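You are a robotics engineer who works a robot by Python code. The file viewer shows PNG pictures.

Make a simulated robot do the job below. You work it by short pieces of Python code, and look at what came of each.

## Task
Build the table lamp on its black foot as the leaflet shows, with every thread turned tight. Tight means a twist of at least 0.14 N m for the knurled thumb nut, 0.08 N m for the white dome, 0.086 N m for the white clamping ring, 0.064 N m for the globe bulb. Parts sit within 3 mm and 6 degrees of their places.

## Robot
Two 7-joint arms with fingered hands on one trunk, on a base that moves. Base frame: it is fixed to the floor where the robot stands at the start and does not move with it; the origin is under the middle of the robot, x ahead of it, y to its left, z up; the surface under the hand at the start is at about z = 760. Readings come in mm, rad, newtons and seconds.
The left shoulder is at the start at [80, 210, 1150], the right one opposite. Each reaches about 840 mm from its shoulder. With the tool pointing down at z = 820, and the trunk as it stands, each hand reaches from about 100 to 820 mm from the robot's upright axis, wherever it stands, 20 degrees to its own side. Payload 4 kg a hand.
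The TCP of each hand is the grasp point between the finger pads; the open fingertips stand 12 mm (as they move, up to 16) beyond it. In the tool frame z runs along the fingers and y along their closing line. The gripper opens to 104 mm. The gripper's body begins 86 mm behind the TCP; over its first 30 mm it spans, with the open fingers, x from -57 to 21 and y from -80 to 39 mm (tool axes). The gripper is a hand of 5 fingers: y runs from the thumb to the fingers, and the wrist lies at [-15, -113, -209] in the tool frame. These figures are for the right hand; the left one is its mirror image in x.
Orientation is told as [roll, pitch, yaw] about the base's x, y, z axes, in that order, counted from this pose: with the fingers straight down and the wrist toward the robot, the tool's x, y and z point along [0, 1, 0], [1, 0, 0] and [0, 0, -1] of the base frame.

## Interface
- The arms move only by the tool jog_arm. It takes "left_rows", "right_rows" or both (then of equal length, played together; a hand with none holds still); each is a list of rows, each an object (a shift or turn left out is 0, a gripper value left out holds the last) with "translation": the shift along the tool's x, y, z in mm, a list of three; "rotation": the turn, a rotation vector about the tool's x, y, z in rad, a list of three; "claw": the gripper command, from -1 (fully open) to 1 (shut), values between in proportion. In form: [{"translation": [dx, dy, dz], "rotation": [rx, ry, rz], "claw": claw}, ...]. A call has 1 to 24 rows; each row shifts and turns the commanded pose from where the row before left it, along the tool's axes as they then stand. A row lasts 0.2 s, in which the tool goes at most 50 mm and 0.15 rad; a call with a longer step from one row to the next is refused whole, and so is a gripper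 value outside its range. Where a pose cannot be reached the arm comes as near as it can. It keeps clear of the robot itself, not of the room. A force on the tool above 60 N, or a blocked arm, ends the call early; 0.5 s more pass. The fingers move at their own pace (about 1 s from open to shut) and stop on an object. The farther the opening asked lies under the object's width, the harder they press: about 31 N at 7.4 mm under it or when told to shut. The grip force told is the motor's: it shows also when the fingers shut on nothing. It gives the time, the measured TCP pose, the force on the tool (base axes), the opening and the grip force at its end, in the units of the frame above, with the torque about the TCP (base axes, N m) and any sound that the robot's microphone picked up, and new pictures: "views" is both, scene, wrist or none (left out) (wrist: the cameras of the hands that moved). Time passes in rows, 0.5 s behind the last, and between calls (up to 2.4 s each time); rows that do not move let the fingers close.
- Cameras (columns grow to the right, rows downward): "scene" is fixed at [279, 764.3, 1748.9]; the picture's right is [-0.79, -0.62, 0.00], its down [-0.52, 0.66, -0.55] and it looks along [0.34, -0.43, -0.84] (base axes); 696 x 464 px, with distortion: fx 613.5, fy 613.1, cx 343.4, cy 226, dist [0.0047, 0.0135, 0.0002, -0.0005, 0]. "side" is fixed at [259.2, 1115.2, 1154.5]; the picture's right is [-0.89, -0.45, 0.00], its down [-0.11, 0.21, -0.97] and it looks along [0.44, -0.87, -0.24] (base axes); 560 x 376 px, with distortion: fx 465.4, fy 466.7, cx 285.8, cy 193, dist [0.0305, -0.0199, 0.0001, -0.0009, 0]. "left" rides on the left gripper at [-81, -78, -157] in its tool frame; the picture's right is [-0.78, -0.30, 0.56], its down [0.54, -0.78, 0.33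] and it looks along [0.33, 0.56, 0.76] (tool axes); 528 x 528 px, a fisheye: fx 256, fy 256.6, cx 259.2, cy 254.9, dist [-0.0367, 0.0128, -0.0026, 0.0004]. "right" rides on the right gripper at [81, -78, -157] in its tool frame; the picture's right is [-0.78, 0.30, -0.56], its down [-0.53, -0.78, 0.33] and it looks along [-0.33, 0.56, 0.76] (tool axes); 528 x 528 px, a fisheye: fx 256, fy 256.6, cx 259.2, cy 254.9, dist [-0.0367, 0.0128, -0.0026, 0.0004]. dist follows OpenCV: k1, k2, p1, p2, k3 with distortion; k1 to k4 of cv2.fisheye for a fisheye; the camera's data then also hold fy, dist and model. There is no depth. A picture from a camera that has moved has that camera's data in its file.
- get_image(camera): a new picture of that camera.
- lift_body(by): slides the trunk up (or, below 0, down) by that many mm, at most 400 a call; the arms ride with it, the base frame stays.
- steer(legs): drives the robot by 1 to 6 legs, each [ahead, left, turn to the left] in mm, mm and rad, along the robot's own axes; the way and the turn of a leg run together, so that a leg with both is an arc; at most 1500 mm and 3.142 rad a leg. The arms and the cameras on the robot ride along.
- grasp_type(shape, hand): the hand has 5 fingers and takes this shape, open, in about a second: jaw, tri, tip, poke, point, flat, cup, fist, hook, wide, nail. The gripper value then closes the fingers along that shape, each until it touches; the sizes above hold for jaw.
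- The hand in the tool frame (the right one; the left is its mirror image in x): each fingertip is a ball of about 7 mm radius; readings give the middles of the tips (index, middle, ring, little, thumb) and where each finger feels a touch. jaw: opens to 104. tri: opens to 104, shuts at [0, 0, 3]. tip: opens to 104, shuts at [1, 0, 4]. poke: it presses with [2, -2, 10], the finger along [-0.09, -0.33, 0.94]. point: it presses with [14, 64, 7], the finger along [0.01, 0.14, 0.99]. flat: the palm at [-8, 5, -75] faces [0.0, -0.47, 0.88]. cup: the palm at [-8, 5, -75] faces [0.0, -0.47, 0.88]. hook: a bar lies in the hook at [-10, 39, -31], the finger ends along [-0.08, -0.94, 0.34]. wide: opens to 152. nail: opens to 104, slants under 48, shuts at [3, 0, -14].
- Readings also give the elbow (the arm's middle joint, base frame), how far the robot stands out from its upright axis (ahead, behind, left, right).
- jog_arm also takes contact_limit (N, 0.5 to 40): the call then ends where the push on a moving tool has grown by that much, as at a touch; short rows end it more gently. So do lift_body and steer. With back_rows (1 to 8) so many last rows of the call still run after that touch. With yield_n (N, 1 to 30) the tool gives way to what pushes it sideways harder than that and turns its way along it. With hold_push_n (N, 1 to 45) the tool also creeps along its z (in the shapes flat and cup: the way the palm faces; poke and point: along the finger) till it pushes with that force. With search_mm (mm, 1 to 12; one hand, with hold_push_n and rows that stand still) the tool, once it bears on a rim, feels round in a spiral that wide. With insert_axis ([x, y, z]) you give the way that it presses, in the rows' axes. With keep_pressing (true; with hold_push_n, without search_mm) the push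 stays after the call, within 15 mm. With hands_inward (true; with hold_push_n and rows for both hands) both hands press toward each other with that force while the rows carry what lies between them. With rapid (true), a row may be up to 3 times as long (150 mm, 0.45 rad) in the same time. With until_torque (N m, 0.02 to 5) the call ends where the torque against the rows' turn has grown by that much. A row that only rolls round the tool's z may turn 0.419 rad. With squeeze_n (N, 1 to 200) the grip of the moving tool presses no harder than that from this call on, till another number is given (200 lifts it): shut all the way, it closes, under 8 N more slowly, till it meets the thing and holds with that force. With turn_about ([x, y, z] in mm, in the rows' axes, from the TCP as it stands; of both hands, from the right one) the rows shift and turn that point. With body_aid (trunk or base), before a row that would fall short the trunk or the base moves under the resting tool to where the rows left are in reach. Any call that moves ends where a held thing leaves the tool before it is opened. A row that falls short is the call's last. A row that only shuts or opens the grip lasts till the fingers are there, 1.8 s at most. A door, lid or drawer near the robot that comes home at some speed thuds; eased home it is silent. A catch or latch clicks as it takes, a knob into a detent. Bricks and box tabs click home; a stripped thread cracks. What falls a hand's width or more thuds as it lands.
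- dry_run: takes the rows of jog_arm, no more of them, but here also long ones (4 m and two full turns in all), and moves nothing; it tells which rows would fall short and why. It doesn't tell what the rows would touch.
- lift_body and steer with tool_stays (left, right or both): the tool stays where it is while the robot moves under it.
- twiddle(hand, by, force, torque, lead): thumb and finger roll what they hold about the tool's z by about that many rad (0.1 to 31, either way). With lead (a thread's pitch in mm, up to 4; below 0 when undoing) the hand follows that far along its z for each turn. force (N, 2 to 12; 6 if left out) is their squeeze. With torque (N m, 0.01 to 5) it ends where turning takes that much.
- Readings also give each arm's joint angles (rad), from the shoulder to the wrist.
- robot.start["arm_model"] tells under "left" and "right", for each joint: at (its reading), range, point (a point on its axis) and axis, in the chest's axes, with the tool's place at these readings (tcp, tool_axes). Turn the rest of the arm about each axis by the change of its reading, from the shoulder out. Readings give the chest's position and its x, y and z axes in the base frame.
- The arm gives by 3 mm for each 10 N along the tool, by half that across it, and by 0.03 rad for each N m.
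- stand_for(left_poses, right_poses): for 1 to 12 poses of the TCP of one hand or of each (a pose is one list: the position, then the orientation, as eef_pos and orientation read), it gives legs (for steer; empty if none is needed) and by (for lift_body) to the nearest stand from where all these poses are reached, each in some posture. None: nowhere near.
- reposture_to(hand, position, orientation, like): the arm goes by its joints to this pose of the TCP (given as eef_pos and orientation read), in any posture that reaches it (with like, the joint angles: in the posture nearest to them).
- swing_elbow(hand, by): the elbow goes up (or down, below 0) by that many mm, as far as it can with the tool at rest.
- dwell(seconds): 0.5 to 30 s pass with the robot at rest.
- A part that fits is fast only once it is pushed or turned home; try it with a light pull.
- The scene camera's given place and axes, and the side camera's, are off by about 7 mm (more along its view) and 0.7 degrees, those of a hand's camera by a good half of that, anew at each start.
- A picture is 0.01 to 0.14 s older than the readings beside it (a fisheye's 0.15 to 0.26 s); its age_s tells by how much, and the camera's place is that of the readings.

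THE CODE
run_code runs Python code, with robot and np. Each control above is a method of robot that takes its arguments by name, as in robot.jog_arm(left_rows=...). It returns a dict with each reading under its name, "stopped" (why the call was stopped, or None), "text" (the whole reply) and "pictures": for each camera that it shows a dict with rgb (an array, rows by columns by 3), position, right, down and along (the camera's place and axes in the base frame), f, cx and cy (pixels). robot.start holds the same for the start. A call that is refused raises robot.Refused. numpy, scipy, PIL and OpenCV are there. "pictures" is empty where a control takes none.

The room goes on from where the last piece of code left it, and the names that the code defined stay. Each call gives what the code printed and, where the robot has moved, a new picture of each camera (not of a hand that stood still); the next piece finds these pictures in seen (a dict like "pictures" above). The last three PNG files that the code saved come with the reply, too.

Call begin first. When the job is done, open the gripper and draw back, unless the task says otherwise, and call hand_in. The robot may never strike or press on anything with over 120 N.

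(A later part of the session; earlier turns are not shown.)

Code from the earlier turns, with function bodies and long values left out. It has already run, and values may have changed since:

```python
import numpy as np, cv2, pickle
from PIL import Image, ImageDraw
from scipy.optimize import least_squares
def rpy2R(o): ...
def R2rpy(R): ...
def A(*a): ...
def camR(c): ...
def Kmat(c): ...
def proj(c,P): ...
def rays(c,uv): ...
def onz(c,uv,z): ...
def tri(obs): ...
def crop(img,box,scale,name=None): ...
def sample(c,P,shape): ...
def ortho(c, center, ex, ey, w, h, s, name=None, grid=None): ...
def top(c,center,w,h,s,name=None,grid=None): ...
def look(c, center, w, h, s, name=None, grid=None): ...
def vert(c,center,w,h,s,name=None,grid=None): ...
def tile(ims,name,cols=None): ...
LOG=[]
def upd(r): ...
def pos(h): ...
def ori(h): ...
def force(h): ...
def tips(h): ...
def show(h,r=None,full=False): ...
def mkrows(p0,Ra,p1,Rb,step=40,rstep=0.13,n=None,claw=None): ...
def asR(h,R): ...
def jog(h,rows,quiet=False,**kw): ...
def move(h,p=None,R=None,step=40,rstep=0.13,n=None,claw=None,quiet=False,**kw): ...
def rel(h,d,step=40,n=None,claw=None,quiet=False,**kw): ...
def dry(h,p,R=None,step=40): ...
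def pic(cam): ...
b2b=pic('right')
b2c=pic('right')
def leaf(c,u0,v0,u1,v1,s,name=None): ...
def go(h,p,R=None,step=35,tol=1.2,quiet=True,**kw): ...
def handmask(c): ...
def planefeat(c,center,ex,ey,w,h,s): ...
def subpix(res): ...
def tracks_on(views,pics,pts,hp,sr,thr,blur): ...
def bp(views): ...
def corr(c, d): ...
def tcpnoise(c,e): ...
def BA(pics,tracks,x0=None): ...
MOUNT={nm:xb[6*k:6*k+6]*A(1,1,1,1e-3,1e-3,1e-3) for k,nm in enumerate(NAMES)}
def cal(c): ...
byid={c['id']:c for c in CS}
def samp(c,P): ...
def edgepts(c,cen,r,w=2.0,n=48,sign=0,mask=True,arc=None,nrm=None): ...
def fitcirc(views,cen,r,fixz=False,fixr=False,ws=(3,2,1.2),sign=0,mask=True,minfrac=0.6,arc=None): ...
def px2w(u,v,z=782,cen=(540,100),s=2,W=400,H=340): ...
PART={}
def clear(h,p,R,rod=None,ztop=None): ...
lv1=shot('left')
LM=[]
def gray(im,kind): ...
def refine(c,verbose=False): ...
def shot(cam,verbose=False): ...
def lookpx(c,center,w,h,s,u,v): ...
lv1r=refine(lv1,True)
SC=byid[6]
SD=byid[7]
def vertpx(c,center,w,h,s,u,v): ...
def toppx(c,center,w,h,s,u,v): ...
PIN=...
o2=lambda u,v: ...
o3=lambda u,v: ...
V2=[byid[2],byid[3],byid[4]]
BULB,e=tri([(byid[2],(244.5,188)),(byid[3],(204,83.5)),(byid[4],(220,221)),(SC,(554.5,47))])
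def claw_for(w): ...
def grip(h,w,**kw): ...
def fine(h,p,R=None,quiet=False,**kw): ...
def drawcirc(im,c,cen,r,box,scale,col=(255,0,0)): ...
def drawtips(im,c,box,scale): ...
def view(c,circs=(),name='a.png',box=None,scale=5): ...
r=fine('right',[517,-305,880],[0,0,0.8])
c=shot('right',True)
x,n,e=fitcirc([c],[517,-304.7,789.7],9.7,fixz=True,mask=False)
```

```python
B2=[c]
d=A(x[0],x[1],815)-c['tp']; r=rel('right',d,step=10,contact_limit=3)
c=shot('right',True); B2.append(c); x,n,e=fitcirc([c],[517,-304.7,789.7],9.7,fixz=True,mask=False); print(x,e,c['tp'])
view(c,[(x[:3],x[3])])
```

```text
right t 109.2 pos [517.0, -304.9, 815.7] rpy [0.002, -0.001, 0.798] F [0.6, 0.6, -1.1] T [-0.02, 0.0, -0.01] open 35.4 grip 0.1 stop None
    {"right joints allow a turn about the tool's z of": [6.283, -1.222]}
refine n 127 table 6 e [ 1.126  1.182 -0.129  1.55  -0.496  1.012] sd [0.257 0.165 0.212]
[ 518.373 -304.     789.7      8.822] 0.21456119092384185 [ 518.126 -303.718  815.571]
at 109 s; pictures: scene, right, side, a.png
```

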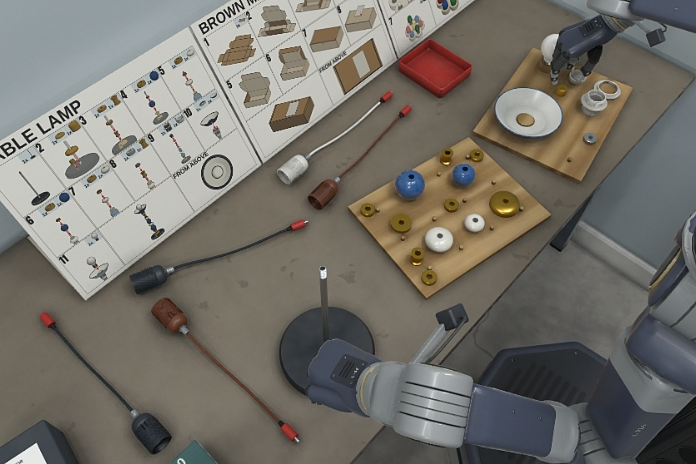

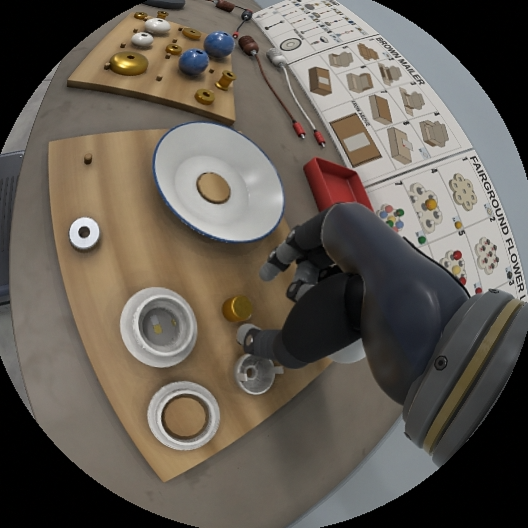

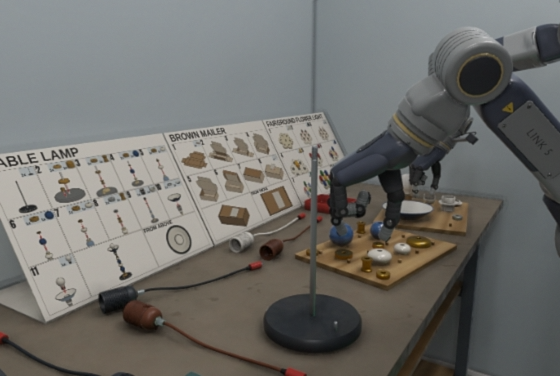

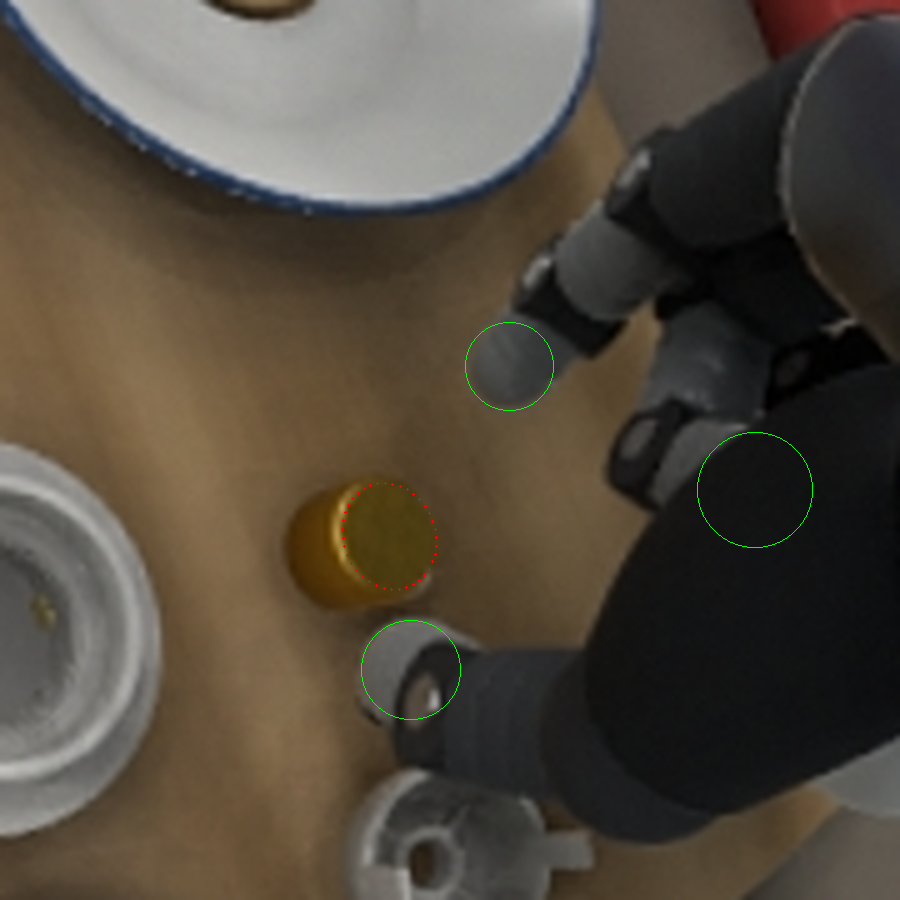

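```python
r=rel('right',A(517.8,-304,786.5)-c['tp'],step=6,contact_limit=3)
if not r['stopped']:
    r=jog('right',[{'claw':1}],squeeze_n=8); print(r['text'])
    c=shot('right',True); im1=view(c,name=None,scale=4)
    r=rel('right',[0,0,24],step=6,contact_limit=5)
    c=shot('right',True); im2=view(c,name=None,scale=4); tile([im1,im2],'a.png')
```

```text
right t 110.7 pos [514.8, -304.2, 788.5] rpy [0.002, -0.002, 0.798] F [0.4, -0.6, -0.2] T [-0.03, 0.0, -0.01] open 35.4 grip 0.1 stop None
    {"right joints allow a turn about the tool's z of": [6.283, -1.396]}
right t 112.0 pos [514.8, -304.1, 788.7] rpy [0.002, -0.001, 0.798] F [-0.1, 0.5, 0.3] T [-0.03, 0.02, -0.01] open 20.3 grip 7.5 stop None
    {'left_mean force': [0.07, 0.01, 0.04], 'right_mean force': [0.05, 0.18, 0.02], 'right_touch': [[-0.4, 11.4, 4.0], None, None, None, [-0.5, -10.9, 2.5]], "right joints allow a turn about the tool's z of": [6.283, -1.396]}
time: 112.0
left_eef_pos: [438.5, 547.1, 961.0]
left_orientation: [-0.103, -0.001, 0.104]
left_ft_force: [-0.6, 0.2, 0.0]
left_mean force: [0.07, 0.01, 0.04]
left_ft_torque: [-0.03, 0.01, -0.03]
left_opening: 42.5
left_gripper_force: 0.0
left_shape: tip
left_fingertips: [[-0.2, 27.2, 3.7], [8.8, -3.7, -47.0], [24.9, -7.1, -53.9], [35.9, -8.0, -62.1], [0.5, -29.8, 3.1]]
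left_joint angles: [1.534, 0.33, -0.663, 2.028, 0.705, -1.747, -0.393]
left_elbow: [154.5, 430.7, 962.0]
right_eef_pos: [514.8, -304.1, 788.7]
right_orientation: [0.002, -0.001, 0.798]
right_ft_force: [-0.1, 0.5, 0.3]
right_mean force: [0.05, 0.18, 0.02]
right_ft_torque: [-0.03, 0.02, -0.01]
right_opening: 20.3
right_gripper_force: 7.5
right_shape: tip
right_fingertips: [[0.9, 16.6, 4.2], [-8.3, -3.8, -48.7], [-24.9, -6.8, -57.0], [-35.7, -7.8, -62.9], [0.4, -16.6, 2.8]]
right_touch: [[-0.4, 11.4, 4.0], -, -, -, [-0.5, -10.9, 2.5]]
right_joint angles: [0.314, 1.229, 2.037, 1.063, -0.99, -1.48, -2.445]
right_elbow: [446.2, -141.2, 1156.0]
right joints allow a turn about the tool's z of: [6.283, -1.396]
trunk travel left (down, up): [-624.0, 216.0]
robot x, y, heading: [86.7, 138.8, 0.005]
stands out: [490.0, 270.0, 481.0, 589.0]
chest position: [87.1, 139.0, 1247.7]
chest axes: [[1.0, 0.0035, -0.0021], [-0.0035, 1.0, 0.0001], [0.0021, -0.0001, 1.0]]
refine n 116 table 2 e [ 1.399  1.129  0.248  2.453 -1.616  1.057] sd [0.292 0.188 0.38 ]
right t 113.3 pos [516.5, -304.0, 812.3] rpy [0.002, -0.001, 0.798] F [-0.2, 0.1, -0.7] T [-0.01, 0.01, -0.01] open 20.8 grip 7.9 stop None
    {'right_touch': [[-0.1, 11.1, 4.0], None, None, None, [-1.2, -11.0, 3.0]], "right joints allow a turn about the tool's z of": [6.283, -1.222]}
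refine n 123 table 4 e [ 0.256  1.943 -3.667  2.39  -1.241  2.379] sd [0.266 0.175 0.225]
at 113 s; pictures: scene, right, side, a.png
```

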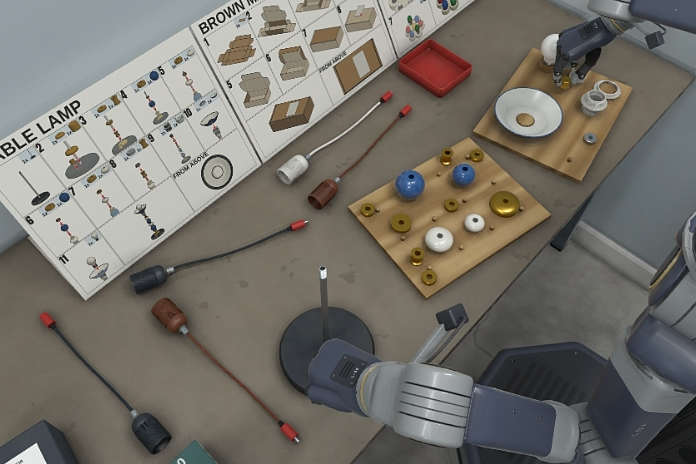

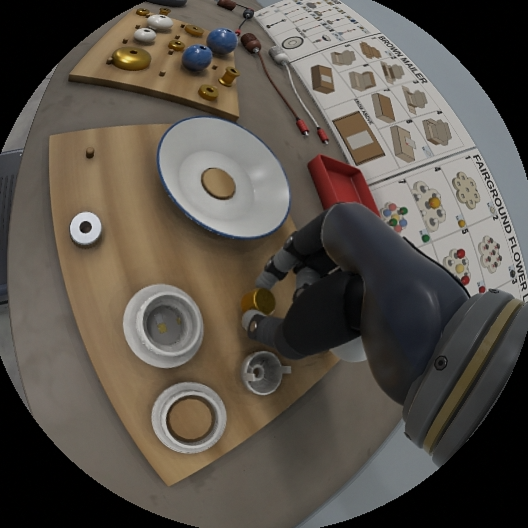

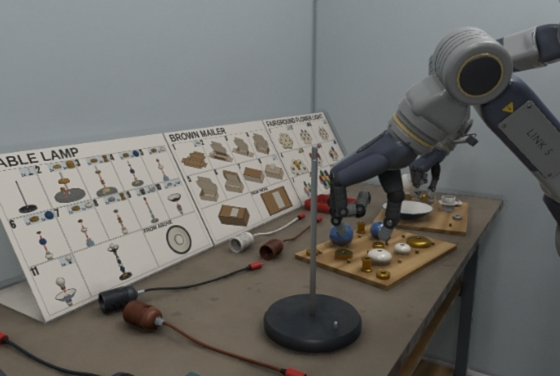

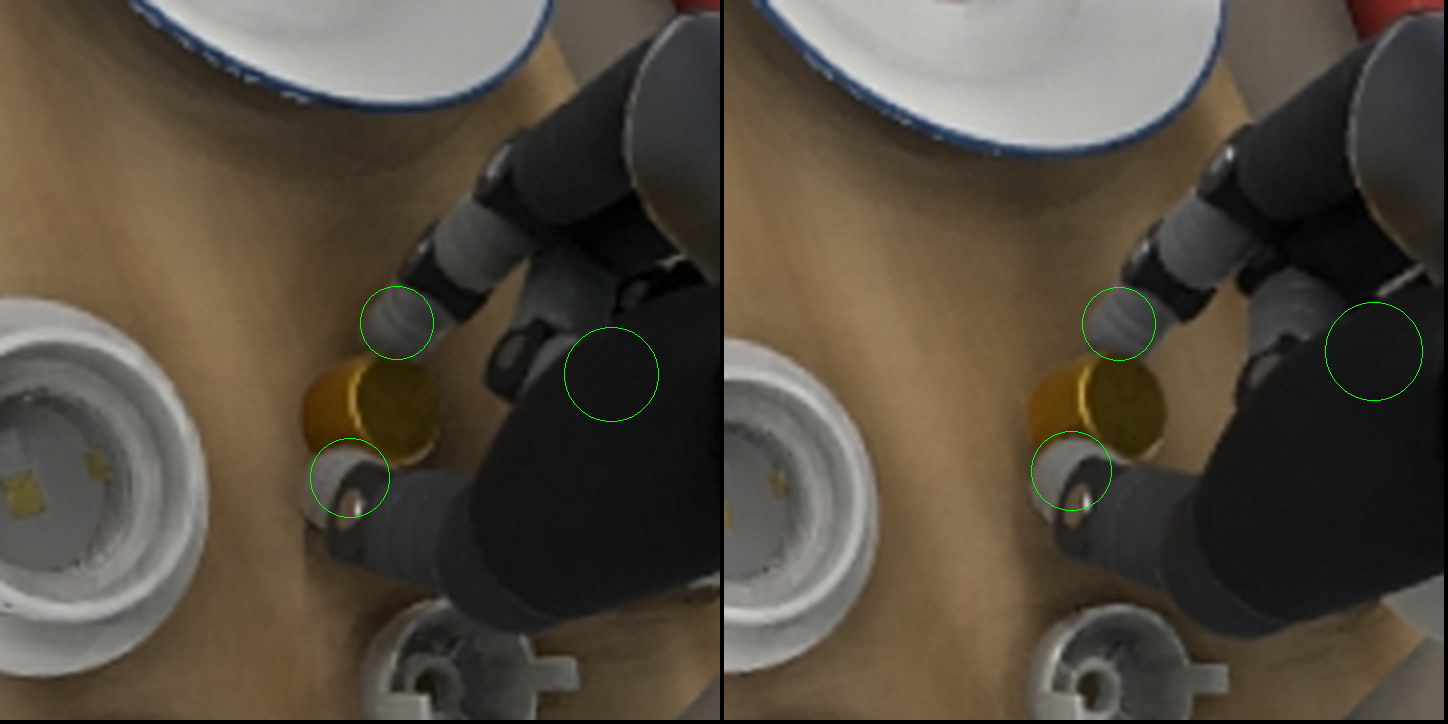

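```python
def settle(t=0.5): return upd(robot.dwell(seconds=t))
def shot(cam,verbose=False,wait=True):
    if wait: settle()
    c=cal(pic(cam)); return refine(c,verbose) if cam in('left','right') else c
r=rel('right',[0,0,120],step=20)
B2.append(shot('right'))
r=go('right',[480,-150,960],[0,0,0.4],step=30)
r=upd(robot.steer(legs=[[0,90,0]])); print(r['robot x, y, heading'],r['stopped'])
print(clear('right',[440,340,780],[0,0,0.0]))
r=go('right',[450,280,900],[0,0,0.0],step=30); show('right',full=True); show('left',full=True)
```

```text
right t 114.8 pos [515.6, -302.7, 933.3] rpy [-0.001, 0.0, 0.801] F [-0.3, 0.1, 0.5] T [0.0, 0.0, -0.02] open 20.8 grip 8.0 stop None
    {'right_touch': [[-0.1, 10.3, 4.2], None, None, None, [0.6, -9.6, 2.9]], "right joints allow a turn about the tool's z of": [1.92, -1.047]}
[86.7, 227.4, 0.005] None
[115. 125. 148. 154.]
right t 122.8 pos [451.5, 232.3, 907.1] rpy [-0.004, 0.003, 0.063] F [0.2, -0.8, -0.2] T [0.03, -0.01, -0.02] open 18.8 grip 8.7 stop None
    {'right_touch': [[0.5, 11.7, 3.9], None, None, None, [-1.2, -9.5, 2.8]], 'right hand out of reach, approached as far as the arm can': "row 11 (row 11: the arm would meet the robot's body; short by 20.0 mm and 0.017 rad)", "right joints allow a turn about the tool's z of": [0.0, -2.618]}
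    tips [[0.9, 15.4, 2.4], [-8.1, -2.8, -58.0], [-24.6, -3.8, -65.2], [-37.1, -5.5, -71.5], [-0.4, -15.9, 2.8]] q [-1.784, 1.517, 2.1, 2.011, -0.853, -0.55, -0.663] elbow [83.8, 308.7, 1242.7] chest [86.3, 231.4, 1247.4]
left t 122.8 pos [440.3, 640.4, 960.4] rpy [-0.103, -0.001, 0.106] F [-0.4, -0.7, 0.2] T [0.04, -0.03, 0.03] open 42.5 grip 0.0 stop None
    {'right_touch': [[0.5, 11.7, 3.9], None, None, None, [-1.2, -9.5, 2.8]], 'right hand out of reach, approached as far as the arm can': "row 11 (row 11: the arm would meet the robot's body; short by 20.0 mm and 0.017 rad)", "right joints allow a turn about the tool's z of": [0.0, -2.618]}
    tips [[-0.2, 27.2, 3.7], [8.8, -3.7, -47.0], [24.9, -7.1, -53.9], [35.9, -8.0, -62.1], [0.5, -29.8, 3.1]] q [1.538, 0.335, -0.672, 2.028, 0.705, -1.745, -0.386] elbow [154.8, 521.7, 957.7] chest [86.3, 231.4, 1247.4]
at 123 s; pictures: scene, right, left, side
```

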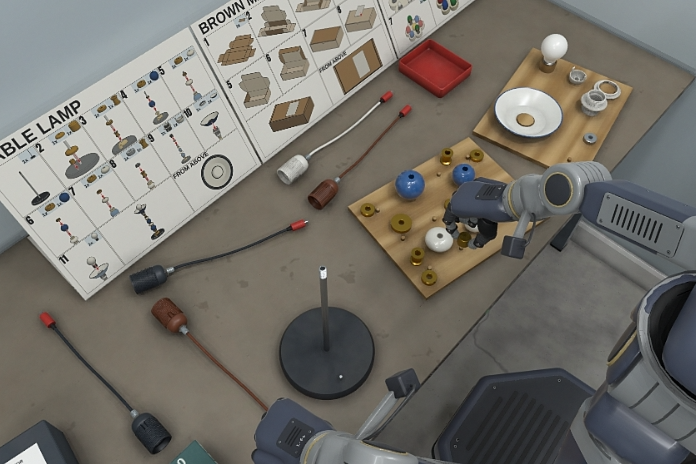

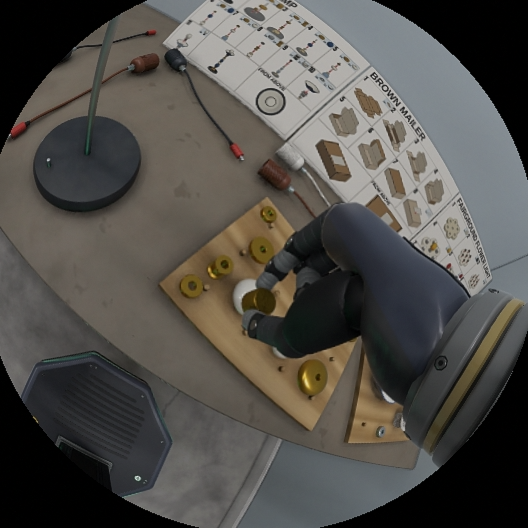

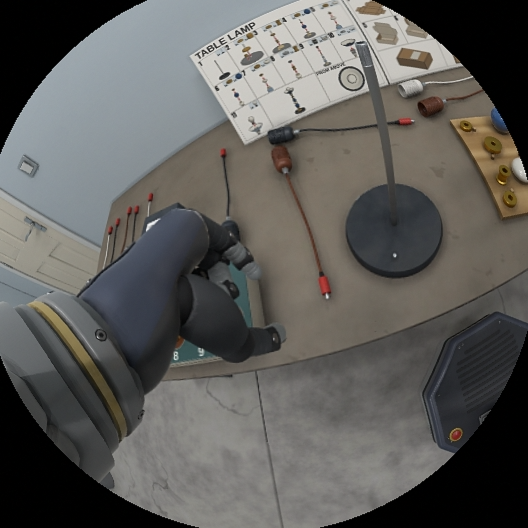

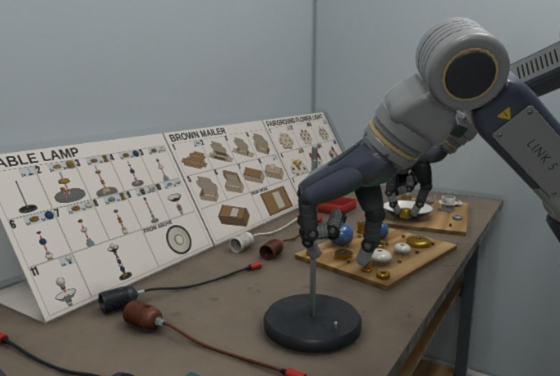

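```python
r=upd(robot.swing_elbow(hand='right',by=-200)); show('right',full=True)
dry('right',[450,345,860],[0,0,0.5]); print(clear('right',[450,345,780],[0,0,0.5]))
```

```text
right t 123.2 pos [452.3, 233.7, 908.4] rpy [-0.002, 0.003, 0.063] F [-0.8, -0.6, -0.1] T [-0.03, -0.01, 0.0] open 18.8 grip 8.1 stop None
    {'right_touch': [[0.0, 11.2, 3.1], None, None, None, [-0.3, -10.2, 3.4]], 'right hand out of reach, approached as far as the arm can': 'row 1'}
    tips [[0.9, 15.4, 2.4], [-8.1, -2.8, -58.0], [-24.6, -3.8, -65.2], [-37.1, -5.5, -71.5], [-0.4, -15.9, 2.8]] q [-1.784, 1.52, 2.098, 2.011, -0.855, -0.55, -0.663] elbow [83.9, 308.7, 1240.7] chest [86.4, 231.7, 1247.1]
every row is in reach
right fingertips at the last pose, as now bent (base frame): [[464.0, 353.0, 857.0], [452.0, 336.0, 919.0], [459.0, 321.0, 925.0], [464.0, 310.0, 931.0], [437.0, 337.0, 857.0]]
[ 88.  94. 144. 188.]
at 123 s; pictures: scene, side
```

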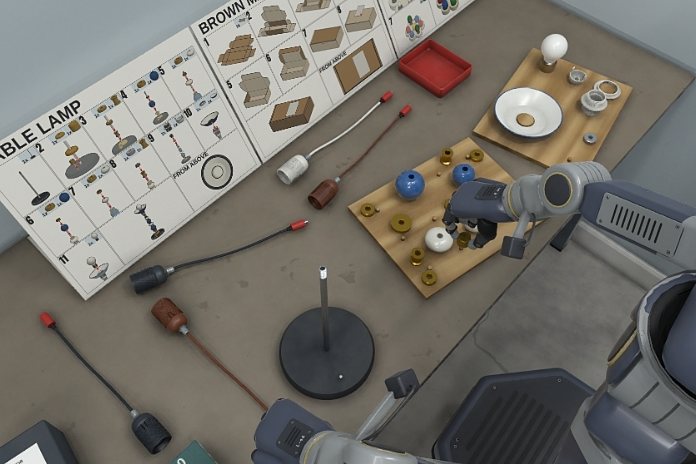

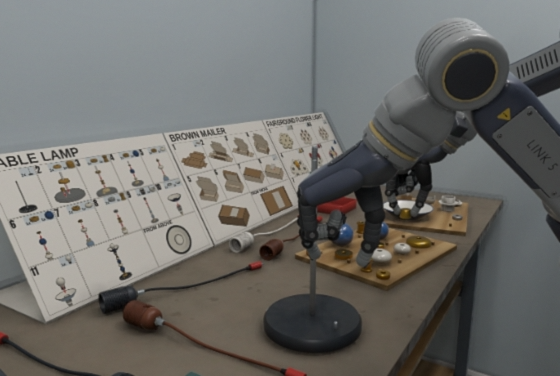

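```python
r=go('right',[540,200,920],[0,0,0.5],step=25); show('right',full=True)
r=upd(robot.swing_elbow(hand='right',by=-150)); show('right',full=True)
dry('right',[450,345,860],[0,0,0.5])
r=fine('right',[450,345,850],[0,0,0.5],step=25); show('right',full=True)
c=shot('right',True); x,n,e=fitcirc([c],c['tp']+A(0,0,1.5),9.5,fixr=True,fixz=True,mask=False); print(x,e,c['tp']); view(c,[(x[:3],x[3]),(x[:3]-A(0,0,17),10)])
```

```text
right t 124.5 pos [540.2, 197.3, 919.2] rpy [0.001, 0.001, 0.497] F [0.7, -0.6, 0.0] T [-0.02, 0.0, 0.0] open 18.8 grip 8.3 stop None
    {'right_touch': [[-0.4, 11.3, 2.5], None, None, None, [-1.0, -10.3, 3.1]], "right joints allow a turn about the tool's z of": [0.698, -2.269]}
    tips [[0.9, 15.4, 2.4], [-8.1, -2.8, -58.0], [-24.6, -3.8, -65.2], [-37.1, -5.5, -71.5], [-0.4, -15.9, 2.8]] q [-1.374, 1.241, 1.805, 1.878, -0.578, -1.176, -1.215] elbow [200.5, 302.9, 1155.3] chest [87.4, 230.5, 1247.8]
right t 125.9 pos [539.8, 197.4, 919.0] rpy [-0.001, -0.002, 0.493] F [-0.9, -0.2, -0.4] T [0.03, 0.02, -0.01] open 19.4 grip 7.5 stop None
    {'right_touch': [[0.0, 10.6, 2.6], None, None, None, [-1.4, -9.3, 3.5]]}
    tips [[0.9, 15.4, 2.4], [-8.1, -2.8, -58.0], [-24.6, -3.8, -65.2], [-37.1, -5.5, -71.5], [0.0, -15.9, 2.8]] q [-1.393, 0.672, 1.386, 1.878, -0.295, -1.419, -0.677] elbow [178.5, 203.2, 1005.8] chest [86.3, 231.6, 1246.9]
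every row is in reach
right fingertips at the last pose, as now bent (base frame): [[463.0, 355.0, 858.0], [451.0, 338.0, 920.0], [459.0, 323.0, 926.0], [464.0, 312.0, 932.0], [437.0, 338.0, 859.0]]
right t 129.3 pos [449.6, 343.5, 850.8] rpy [0.002, -0.002, 0.503] F [-0.4, 0.1, 0.0] T [0.03, -0.03, -0.02] open 19.9 grip 8.4 stop None
    {'right_touch': [[-1.1, 10.6, 2.7], None, None, None, [-0.6, -9.7, 4.0]], "right joints allow a turn about the tool's z of": [2.793, -3.665]}
right t 129.3 pos [449.6, 343.5, 850.8] rpy [0.002, -0.002, 0.503] F [-0.4, 0.1, 0.0] T [0.03, -0.03, -0.02] open 19.9 grip 8.4 stop None
    {'right_touch': [[-1.1, 10.6, 2.7], None, None, None, [-0.6, -9.7, 4.0]], "right joints allow a turn about the tool's z of": [2.793, -3.665]}
    tips [[0.9, 15.4, 2.4], [-8.1, -2.8, -58.0], [-24.6, -3.8, -65.2], [-37.1, -5.5, -71.5], [0.2, -16.3, 1.6]] q [-1.838, 0.375, 1.154, 1.688, -0.431, -1.185, 0.126] elbow [120.7, 113.4, 964.0] chest [86.7, 230.8, 1247.1]
refine n 76 table 3 e [-0.479 -0.158 -0.075  1.838  0.218 -0.82 ] sd [0.274 0.421 0.551]
[452.508 341.874 852.225   9.5  ] 0.21754987087650157 [449.121 343.242 850.725]
at 130 s; pictures: scene, right, side, a.png
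```

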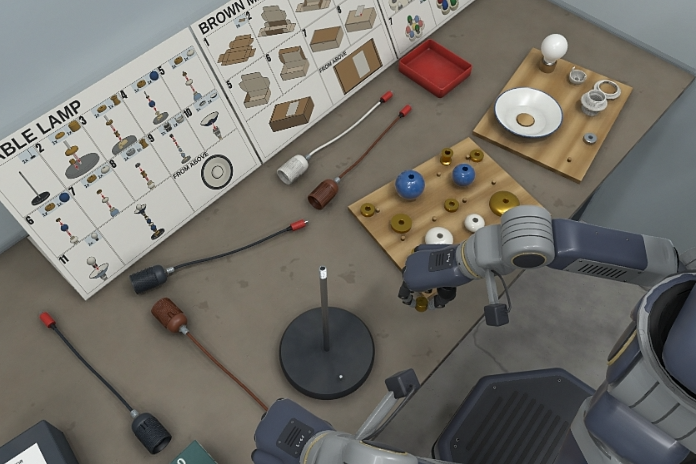

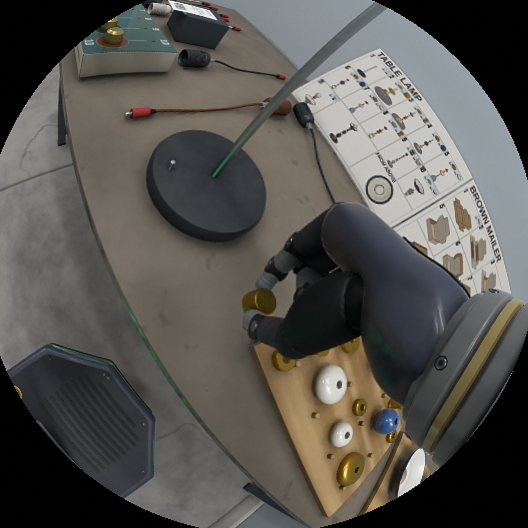

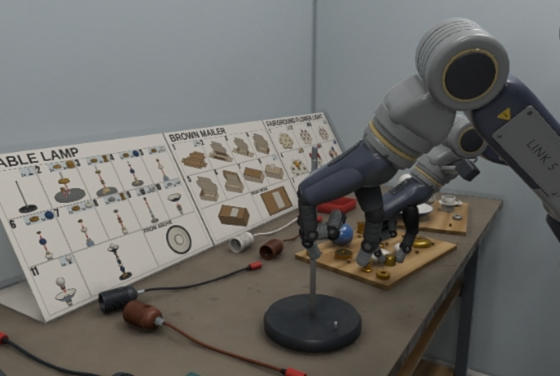

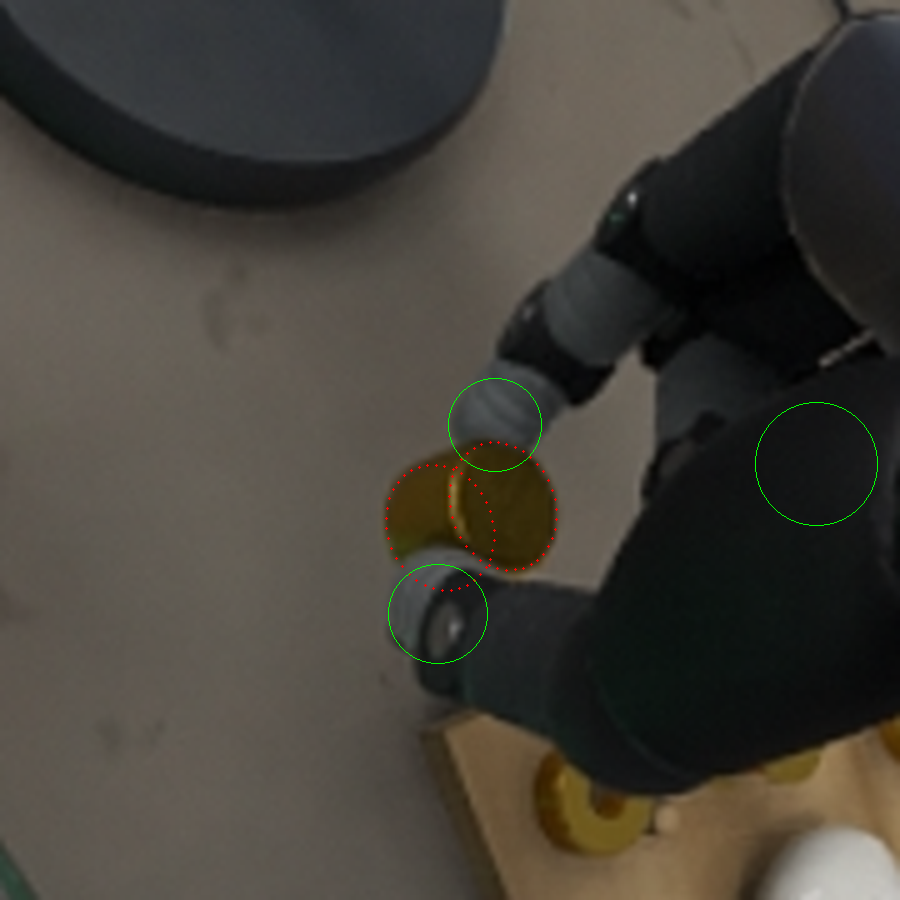

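```python
r=rel('right',[0,0,-60],step=15,quiet=True)
r=rel('right',[0,0,-22],step=1.5,contact_limit=1.5)
r=settle(); show('right')
```

```text
right t 134.0 pos [450.6, 343.9, 775.3] rpy [0.002, -0.002, 0.503] F [-0.7, -0.9, 0.3] T [0.01, 0.01, -0.01] open 20.0 grip 7.8 stop stopped in row 12 (right hand): the force on the tool changed by as much as was asked; the commanded pose now lies on the row's line, as far along as the tool got
    {'right_touch': [[-0.2, 10.5, 3.1], None, None, None, [-0.1, -9.8, 3.7]], "right joints allow a turn about the tool's z of": [2.443, -2.967], 'stopped in row 12 (right hand)': "the force on the tool changed by as much as was asked; the commanded pose now lies on the row's line, as far along as the tool got"}
right t 134.5 pos [450.5, 344.0, 775.4] rpy [0.002, -0.002, 0.503] F [0.1, 0.6, 0.2] T [0.0, -0.02, 0.02] open 19.0 grip 7.9 stop None
    {'left_mean force': [-0.05, -0.16, 0.33], 'right_mean force': [-0.13, -0.04, 0.61], 'right_touch': [[-0.3, 11.0, 3.4], None, None, None, [-1.5, -10.2, 2.9]]}
at 134 s; pictures: scene, right, side
```

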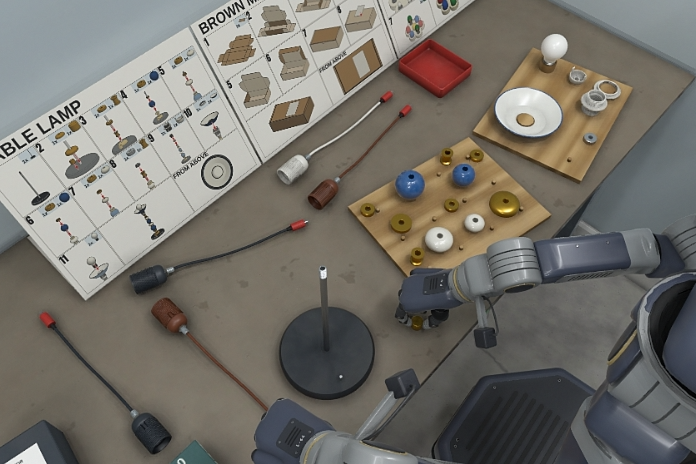

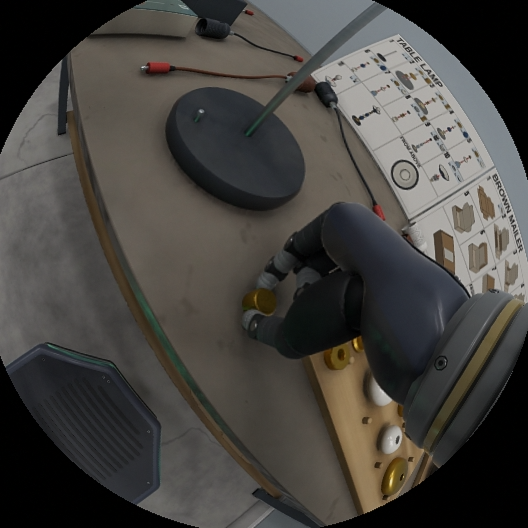

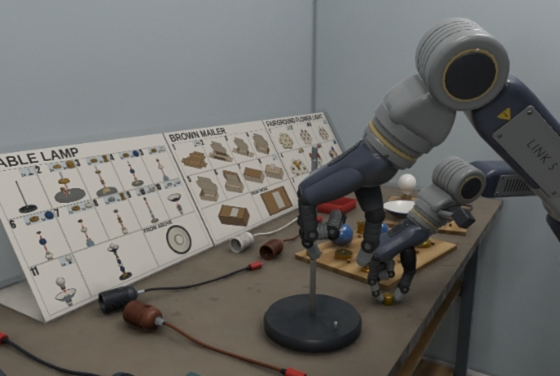

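```python
r=grip('right',40)
c=shot('right',True); PINV=[c]
x,n,e=fitcirc([c],c['tp']+A(2,-1,0)*1+A(0,0,778.5-c['tp'][2]),9.5,fixr=True,fixz=True,mask=False); print(x,e); KN=x[:3]
r=rel('right',[0,0,60],step=15,quiet=True)
r=go('right',[480,60,940],[0,0,0.2],step=30); show('right',full=True)
def drypath(h,wps):
    rows=[];p=pos(h);R=ori(h)
    for q,o in wps:
        Rn=R if o is None else asR(h,o); rows+=mkrows(p,R,A(*q),Rn,n=max(1,24//len(wps))); p=A(*q);R=Rn
    print(robot.dry_run(**{h+'_rows':rows})['text'].split('\n'+h+' fingertips')[0])
drypath('left',[([420,600,860],[0,0,0.1]),([420,400,860],[0,0,0.2]),([452,343,830],[0,0,0.3]),([452,343,776],None)])
print([clear('left',[420,y,860],[0,0,0.15]) for y in (520,480,440,400)],clear('left',[452,343,776],[0,0,0.3]))
look(c,PIN,40,40,15,'a.png');
```

```text
right t 136.0 pos [448.3, 343.3, 774.4] rpy [0.002, -0.002, 0.503] F [0.7, 0.9, 0.5] T [-0.05, -0.02, 0.0] open 38.3 grip 0.0 stop None
    {'left_mean force': [0.02, -0.01, 0.2], 'right_mean force': [-0.02, -0.05, 0.11], "right joints allow a turn about the tool's z of": [2.443, -2.967]}
refine n 84 table 3 e [ 0.922 -0.553  0.334  0.465 -1.68   0.139] sd [0.277 0.315 0.409]
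[450.718 341.41  778.5     9.5  ] 0.26436333776982934
right t 141.0 pos [480.5, 58.2, 939.9] rpy [-0.002, 0.005, 0.195] F [0.6, 0.6, 0.8] T [0.0, 0.02, 0.01] open 38.3 grip 0.0 stop None
    {"right joints allow a turn about the tool's z of": [3.84, -0.698]}
    tips [[-0.2, 27.2, 3.9], [-7.8, -3.8, -46.8], [-25.1, -7.4, -56.7], [-36.5, -7.7, -62.5], [0.0, -27.8, 2.7]] q [-1.059, 0.026, 1.073, 2.232, 0.103, -1.614, -0.175] elbow [151.2, 29.0, 947.0] chest [86.9, 231.3, 1247.6]
every row is in reach
[array([ 54.,  60., 109., 159.]), array([ 49.,  49., 102., 173.]), array([ 55.,  55., 105., 192.]), array([ 61.,  72., 116., 211.])] [ 70.  98. 127. 223.]
at 141 s; pictures: scene, right, side, a.png
```

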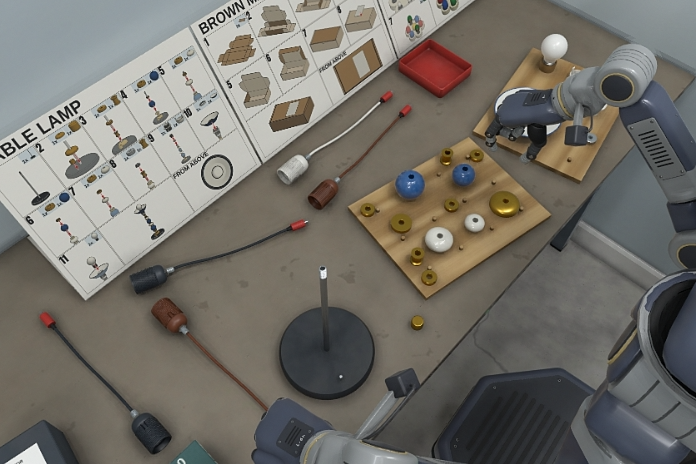

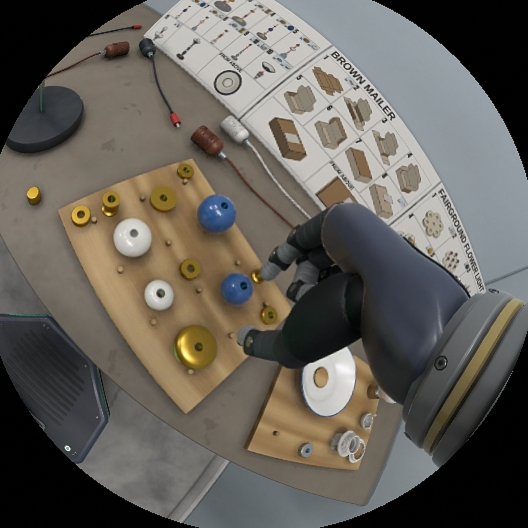

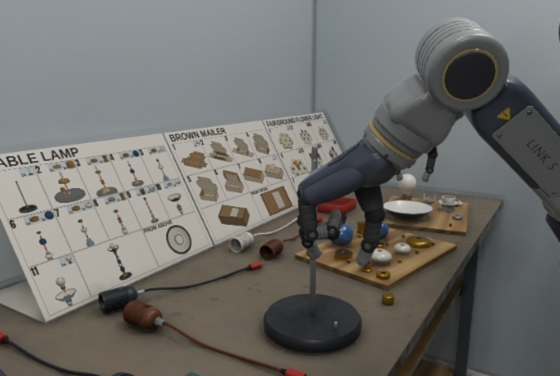

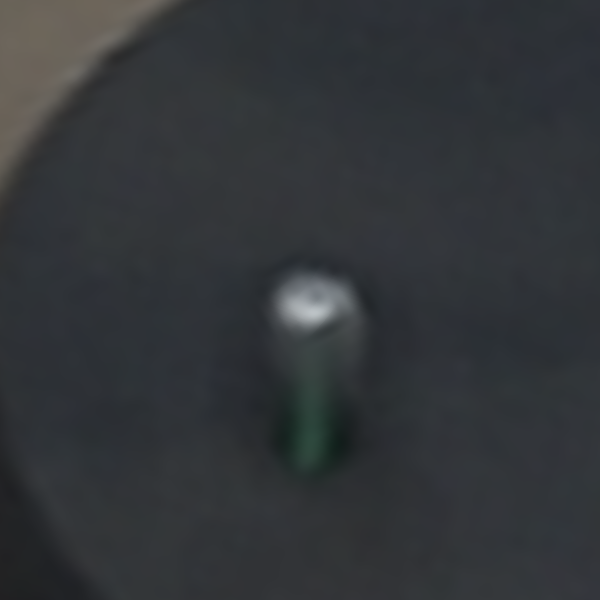

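```python
r=go('left',[425,600,860],[0,0,0.1],step=25,claw=claw_for(38))
r=go('left',[425,530,815],[0,0,0.1],step=20); PINV.append(shot('left',True)); print(r['left_elbow'])
r=go('left',[420,400,850],[0,0,0.2],step=20); print(r['left_elbow'])
r=fine('left',[451,342,805],[0,0,0.3],step=20); show('left',full=True)
c=shot('left',True); x,n,e=fitcirc([c],KN,9.5,fixr=True,fixz=True,mask=False); print(x,e,c['tp']); view(c,[(x[:3],x[3]),(x[:3]-A(0,0,17.5),10)])
look(PINV[-1],PIN,40,40,15,'b.png');
```

```text
refine n 34 table 4 e [ 0.033  1.534  0.271  1.818 -0.122  1.166] sd [0.369 0.364 0.533]
[135.3, 284.9, 988.2]
[87.1, 186.8, 1103.2]
left t 149.0 pos [450.7, 342.4, 804.0] rpy [-0.002, 0.002, 0.303] F [1.1, -0.1, 0.4] T [-0.01, 0.02, 0.02] open 36.4 grip 0.0 stop None
    {"left joints allow a turn about the tool's z of": [0.0, -0.175]}
left t 149.0 pos [450.7, 342.4, 804.0] rpy [-0.002, 0.002, 0.303] F [1.1, -0.1, 0.4] T [-0.01, 0.02, 0.02] open 36.4 grip 0.0 stop None
    {"left joints allow a turn about the tool's z of": [0.0, -0.175]}
    tips [[-0.2, 26.8, 4.5], [8.8, -3.7, -47.0], [24.9, -7.1, -53.9], [35.9, -8.0, -60.8], [0.5, -26.3, 2.8]] q [1.332, -1.042, -0.869, 1.915, -0.609, -0.574, -0.271] elbow [86.1, 185.9, 1105.9] chest [86.1, 229.7, 1246.6]
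refine n 54 table 5 e [-0.176  2.138  0.16  -0.644 -0.424 -0.063] sd [0.297 0.274 0.426]
[451.171 340.275 778.5     9.5  ] 0.3283319519019896 [450.424 344.838 804.06 ]
at 149 s; pictures: scene, left, side, a.png, b.png
```

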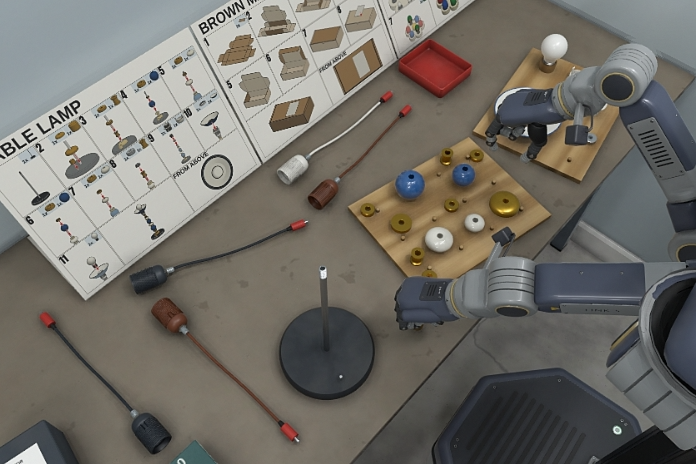

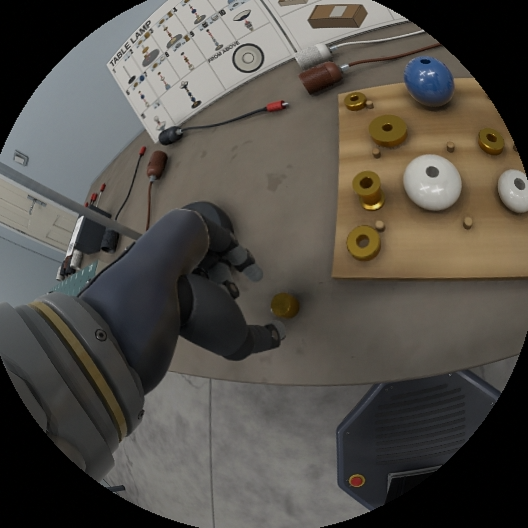

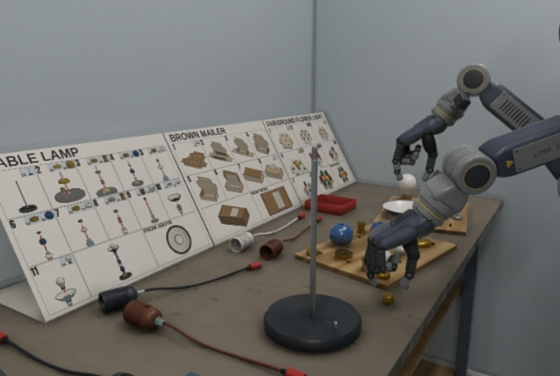

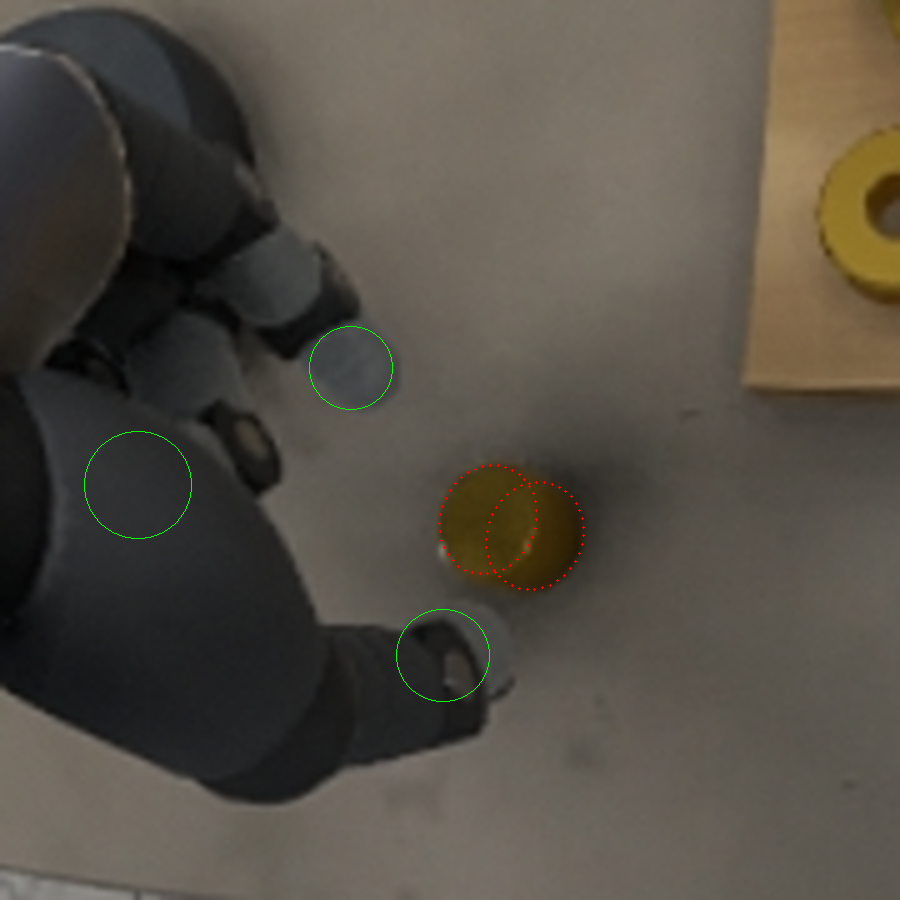

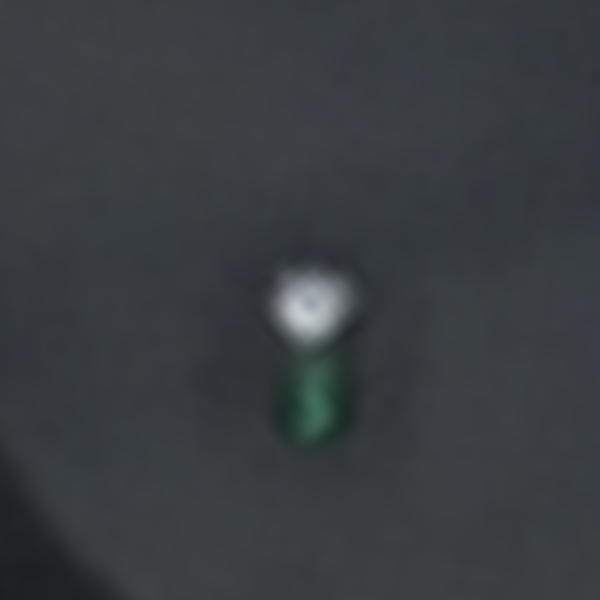

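```python
OBS={}
def lmobs(c):
    m=handmask(c); O=[]
    for Xj,ex,ey,hp,kind,T in LM:
        if (Xj-c['position'])@c['along']<50: continue
        cs=proj(c,[Xj+ex*a*hp+ey*b*hp for a in(-1,1) for b in(-1,1)]).round().astype(int)
        if cs.min()<2 or cs[:,0].max()>m.shape[1]-3 or cs[:,1].max()>m.shape[0]-3 or m[cs[:,1],cs[:,0]].min()==0: continue
        g=gray(ortho(c,Xj,ex,ey,2*hp+30,2*hp+30,1.0),kind)[6:-5,6:-5]
        s=subpix(cv2.matchTemplate(g,T,cv2.TM_CCOEFF_NORMED))
        if s and s[2]>(0.9 if kind==0 else 0.75): O.append((Xj,proj(c,Xj+ex*(s[0]-9)+ey*(s[1]-9))[0],1.0 if kind==0 else 1.5))
    return (np.array([o[0] for o in O]),np.array([o[1] for o in O]),np.array([o[2] for o in O])[:,None]) if len(O)>=12 else None
def remount(h,skip=(),last=40):
    cs=[c for c in LOG if c['name']==h and c['id'] not in skip]
    cs=[c for i,c in enumerate(cs) if i==0 or np.linalg.norm(c['position']-cs[i-1]['position'])>3][-last:]
    for c in cs:
        if c['id'] not in OBS: OBS[c['id']]=lmobs(cal(c))
    cs=[c for c in cs if OBS[c['id']] is not None]; sc_=A(1,1,1,1e-3,1e-3,1e-3)
    def f(x):
        o=[x[:6]/A(4,4,4,7,7,7)]
        for i,c in enumerate(cs):
            XX,U,w=OBS[c['id']]; e=x[6+6*i:12+6*i]
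            r=((proj(tcpnoise(corr(c,x[:6]*sc_),e*sc_),XX)-U)*w).ravel()/0.3
            o+= [np.sign(r)*np.sqrt(4*np.log1p(r*r/4)),e/A(.9,.9,.9,2,2,2)]
        return np.concatenate(o)
    s=least_squares(f,np.r_[MOUNT[h]/sc_,np.zeros(6*len(cs))],method='lm' ,max_nfev=3000)
    print(h,len(cs),'old',MOUNT[h]/sc_,'new',s.x[:6],'sd',np.sqrt(np.diag(np.linalg.inv(s.jac.T@s.jac)))[:6]); print(' noise',np.sqrt((s.x[6:].reshape(-1,6)**2).mean(0)))
    return s.x[:6]*sc_
ml=remount('left'); mr=remount('right')
```

```text
left 7 old [ 0.301  0.434 -5.276 -1.118  5.105  3.034] new [-0.163  0.538 -5.151 -1.074  4.682  2.93 ] sd [0.453 0.432 0.409 0.905 0.872 0.808]
 noise [0.519 1.232 0.414 1.308 1.186 1.318]
right 27 old [-2.62   2.626  5.563 -0.477  2.705  3.736] new [-2.682  2.753  5.966  0.185  2.902  4.007] sd [0.222 0.214 0.195 0.427 0.429 0.4  ]
 noise [0.921 0.904 0.904 1.151 1.025 1.253]
at 149 s; pictures: none, as the robot has not moved
```

```python
MOUNT['left']=ml; MOUNT['right']=mr
r=rel('left',[0.6,-3.5,-10],step=5,quiet=True)
r=rel('left',[0,0,776-804+10],step=5,contact_limit=3)
c=shot('left',True); x,n,e=fitcirc([c],KN,9.5,fixr=True,fixz=True,mask=False); print(x,e,c['tp']); view(c,[(x[:3],x[3]),(x[:3]-A(0,0,17.5),10)])
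```

```text
left t 152.2 pos [451.0, 339.7, 776.0] rpy [0.0, 0.002, 0.302] F [-0.1, 0.4, -0.5] T [-0.01, 0.01, 0.02] open 36.4 grip 0.1 stop None
    {"left joints allow a turn about the tool's z of": [0.0, -0.175]}
refine n 47 table 5 e [ 0.315  1.025 -0.448 -0.94   0.928 -1.473] sd [0.337 0.274 0.408]
[451.102 340.099 778.5     9.5  ] 0.3480222978252314 [451.315 340.525 775.452]
at 153 s; pictures: scene, left, side, a.png
```

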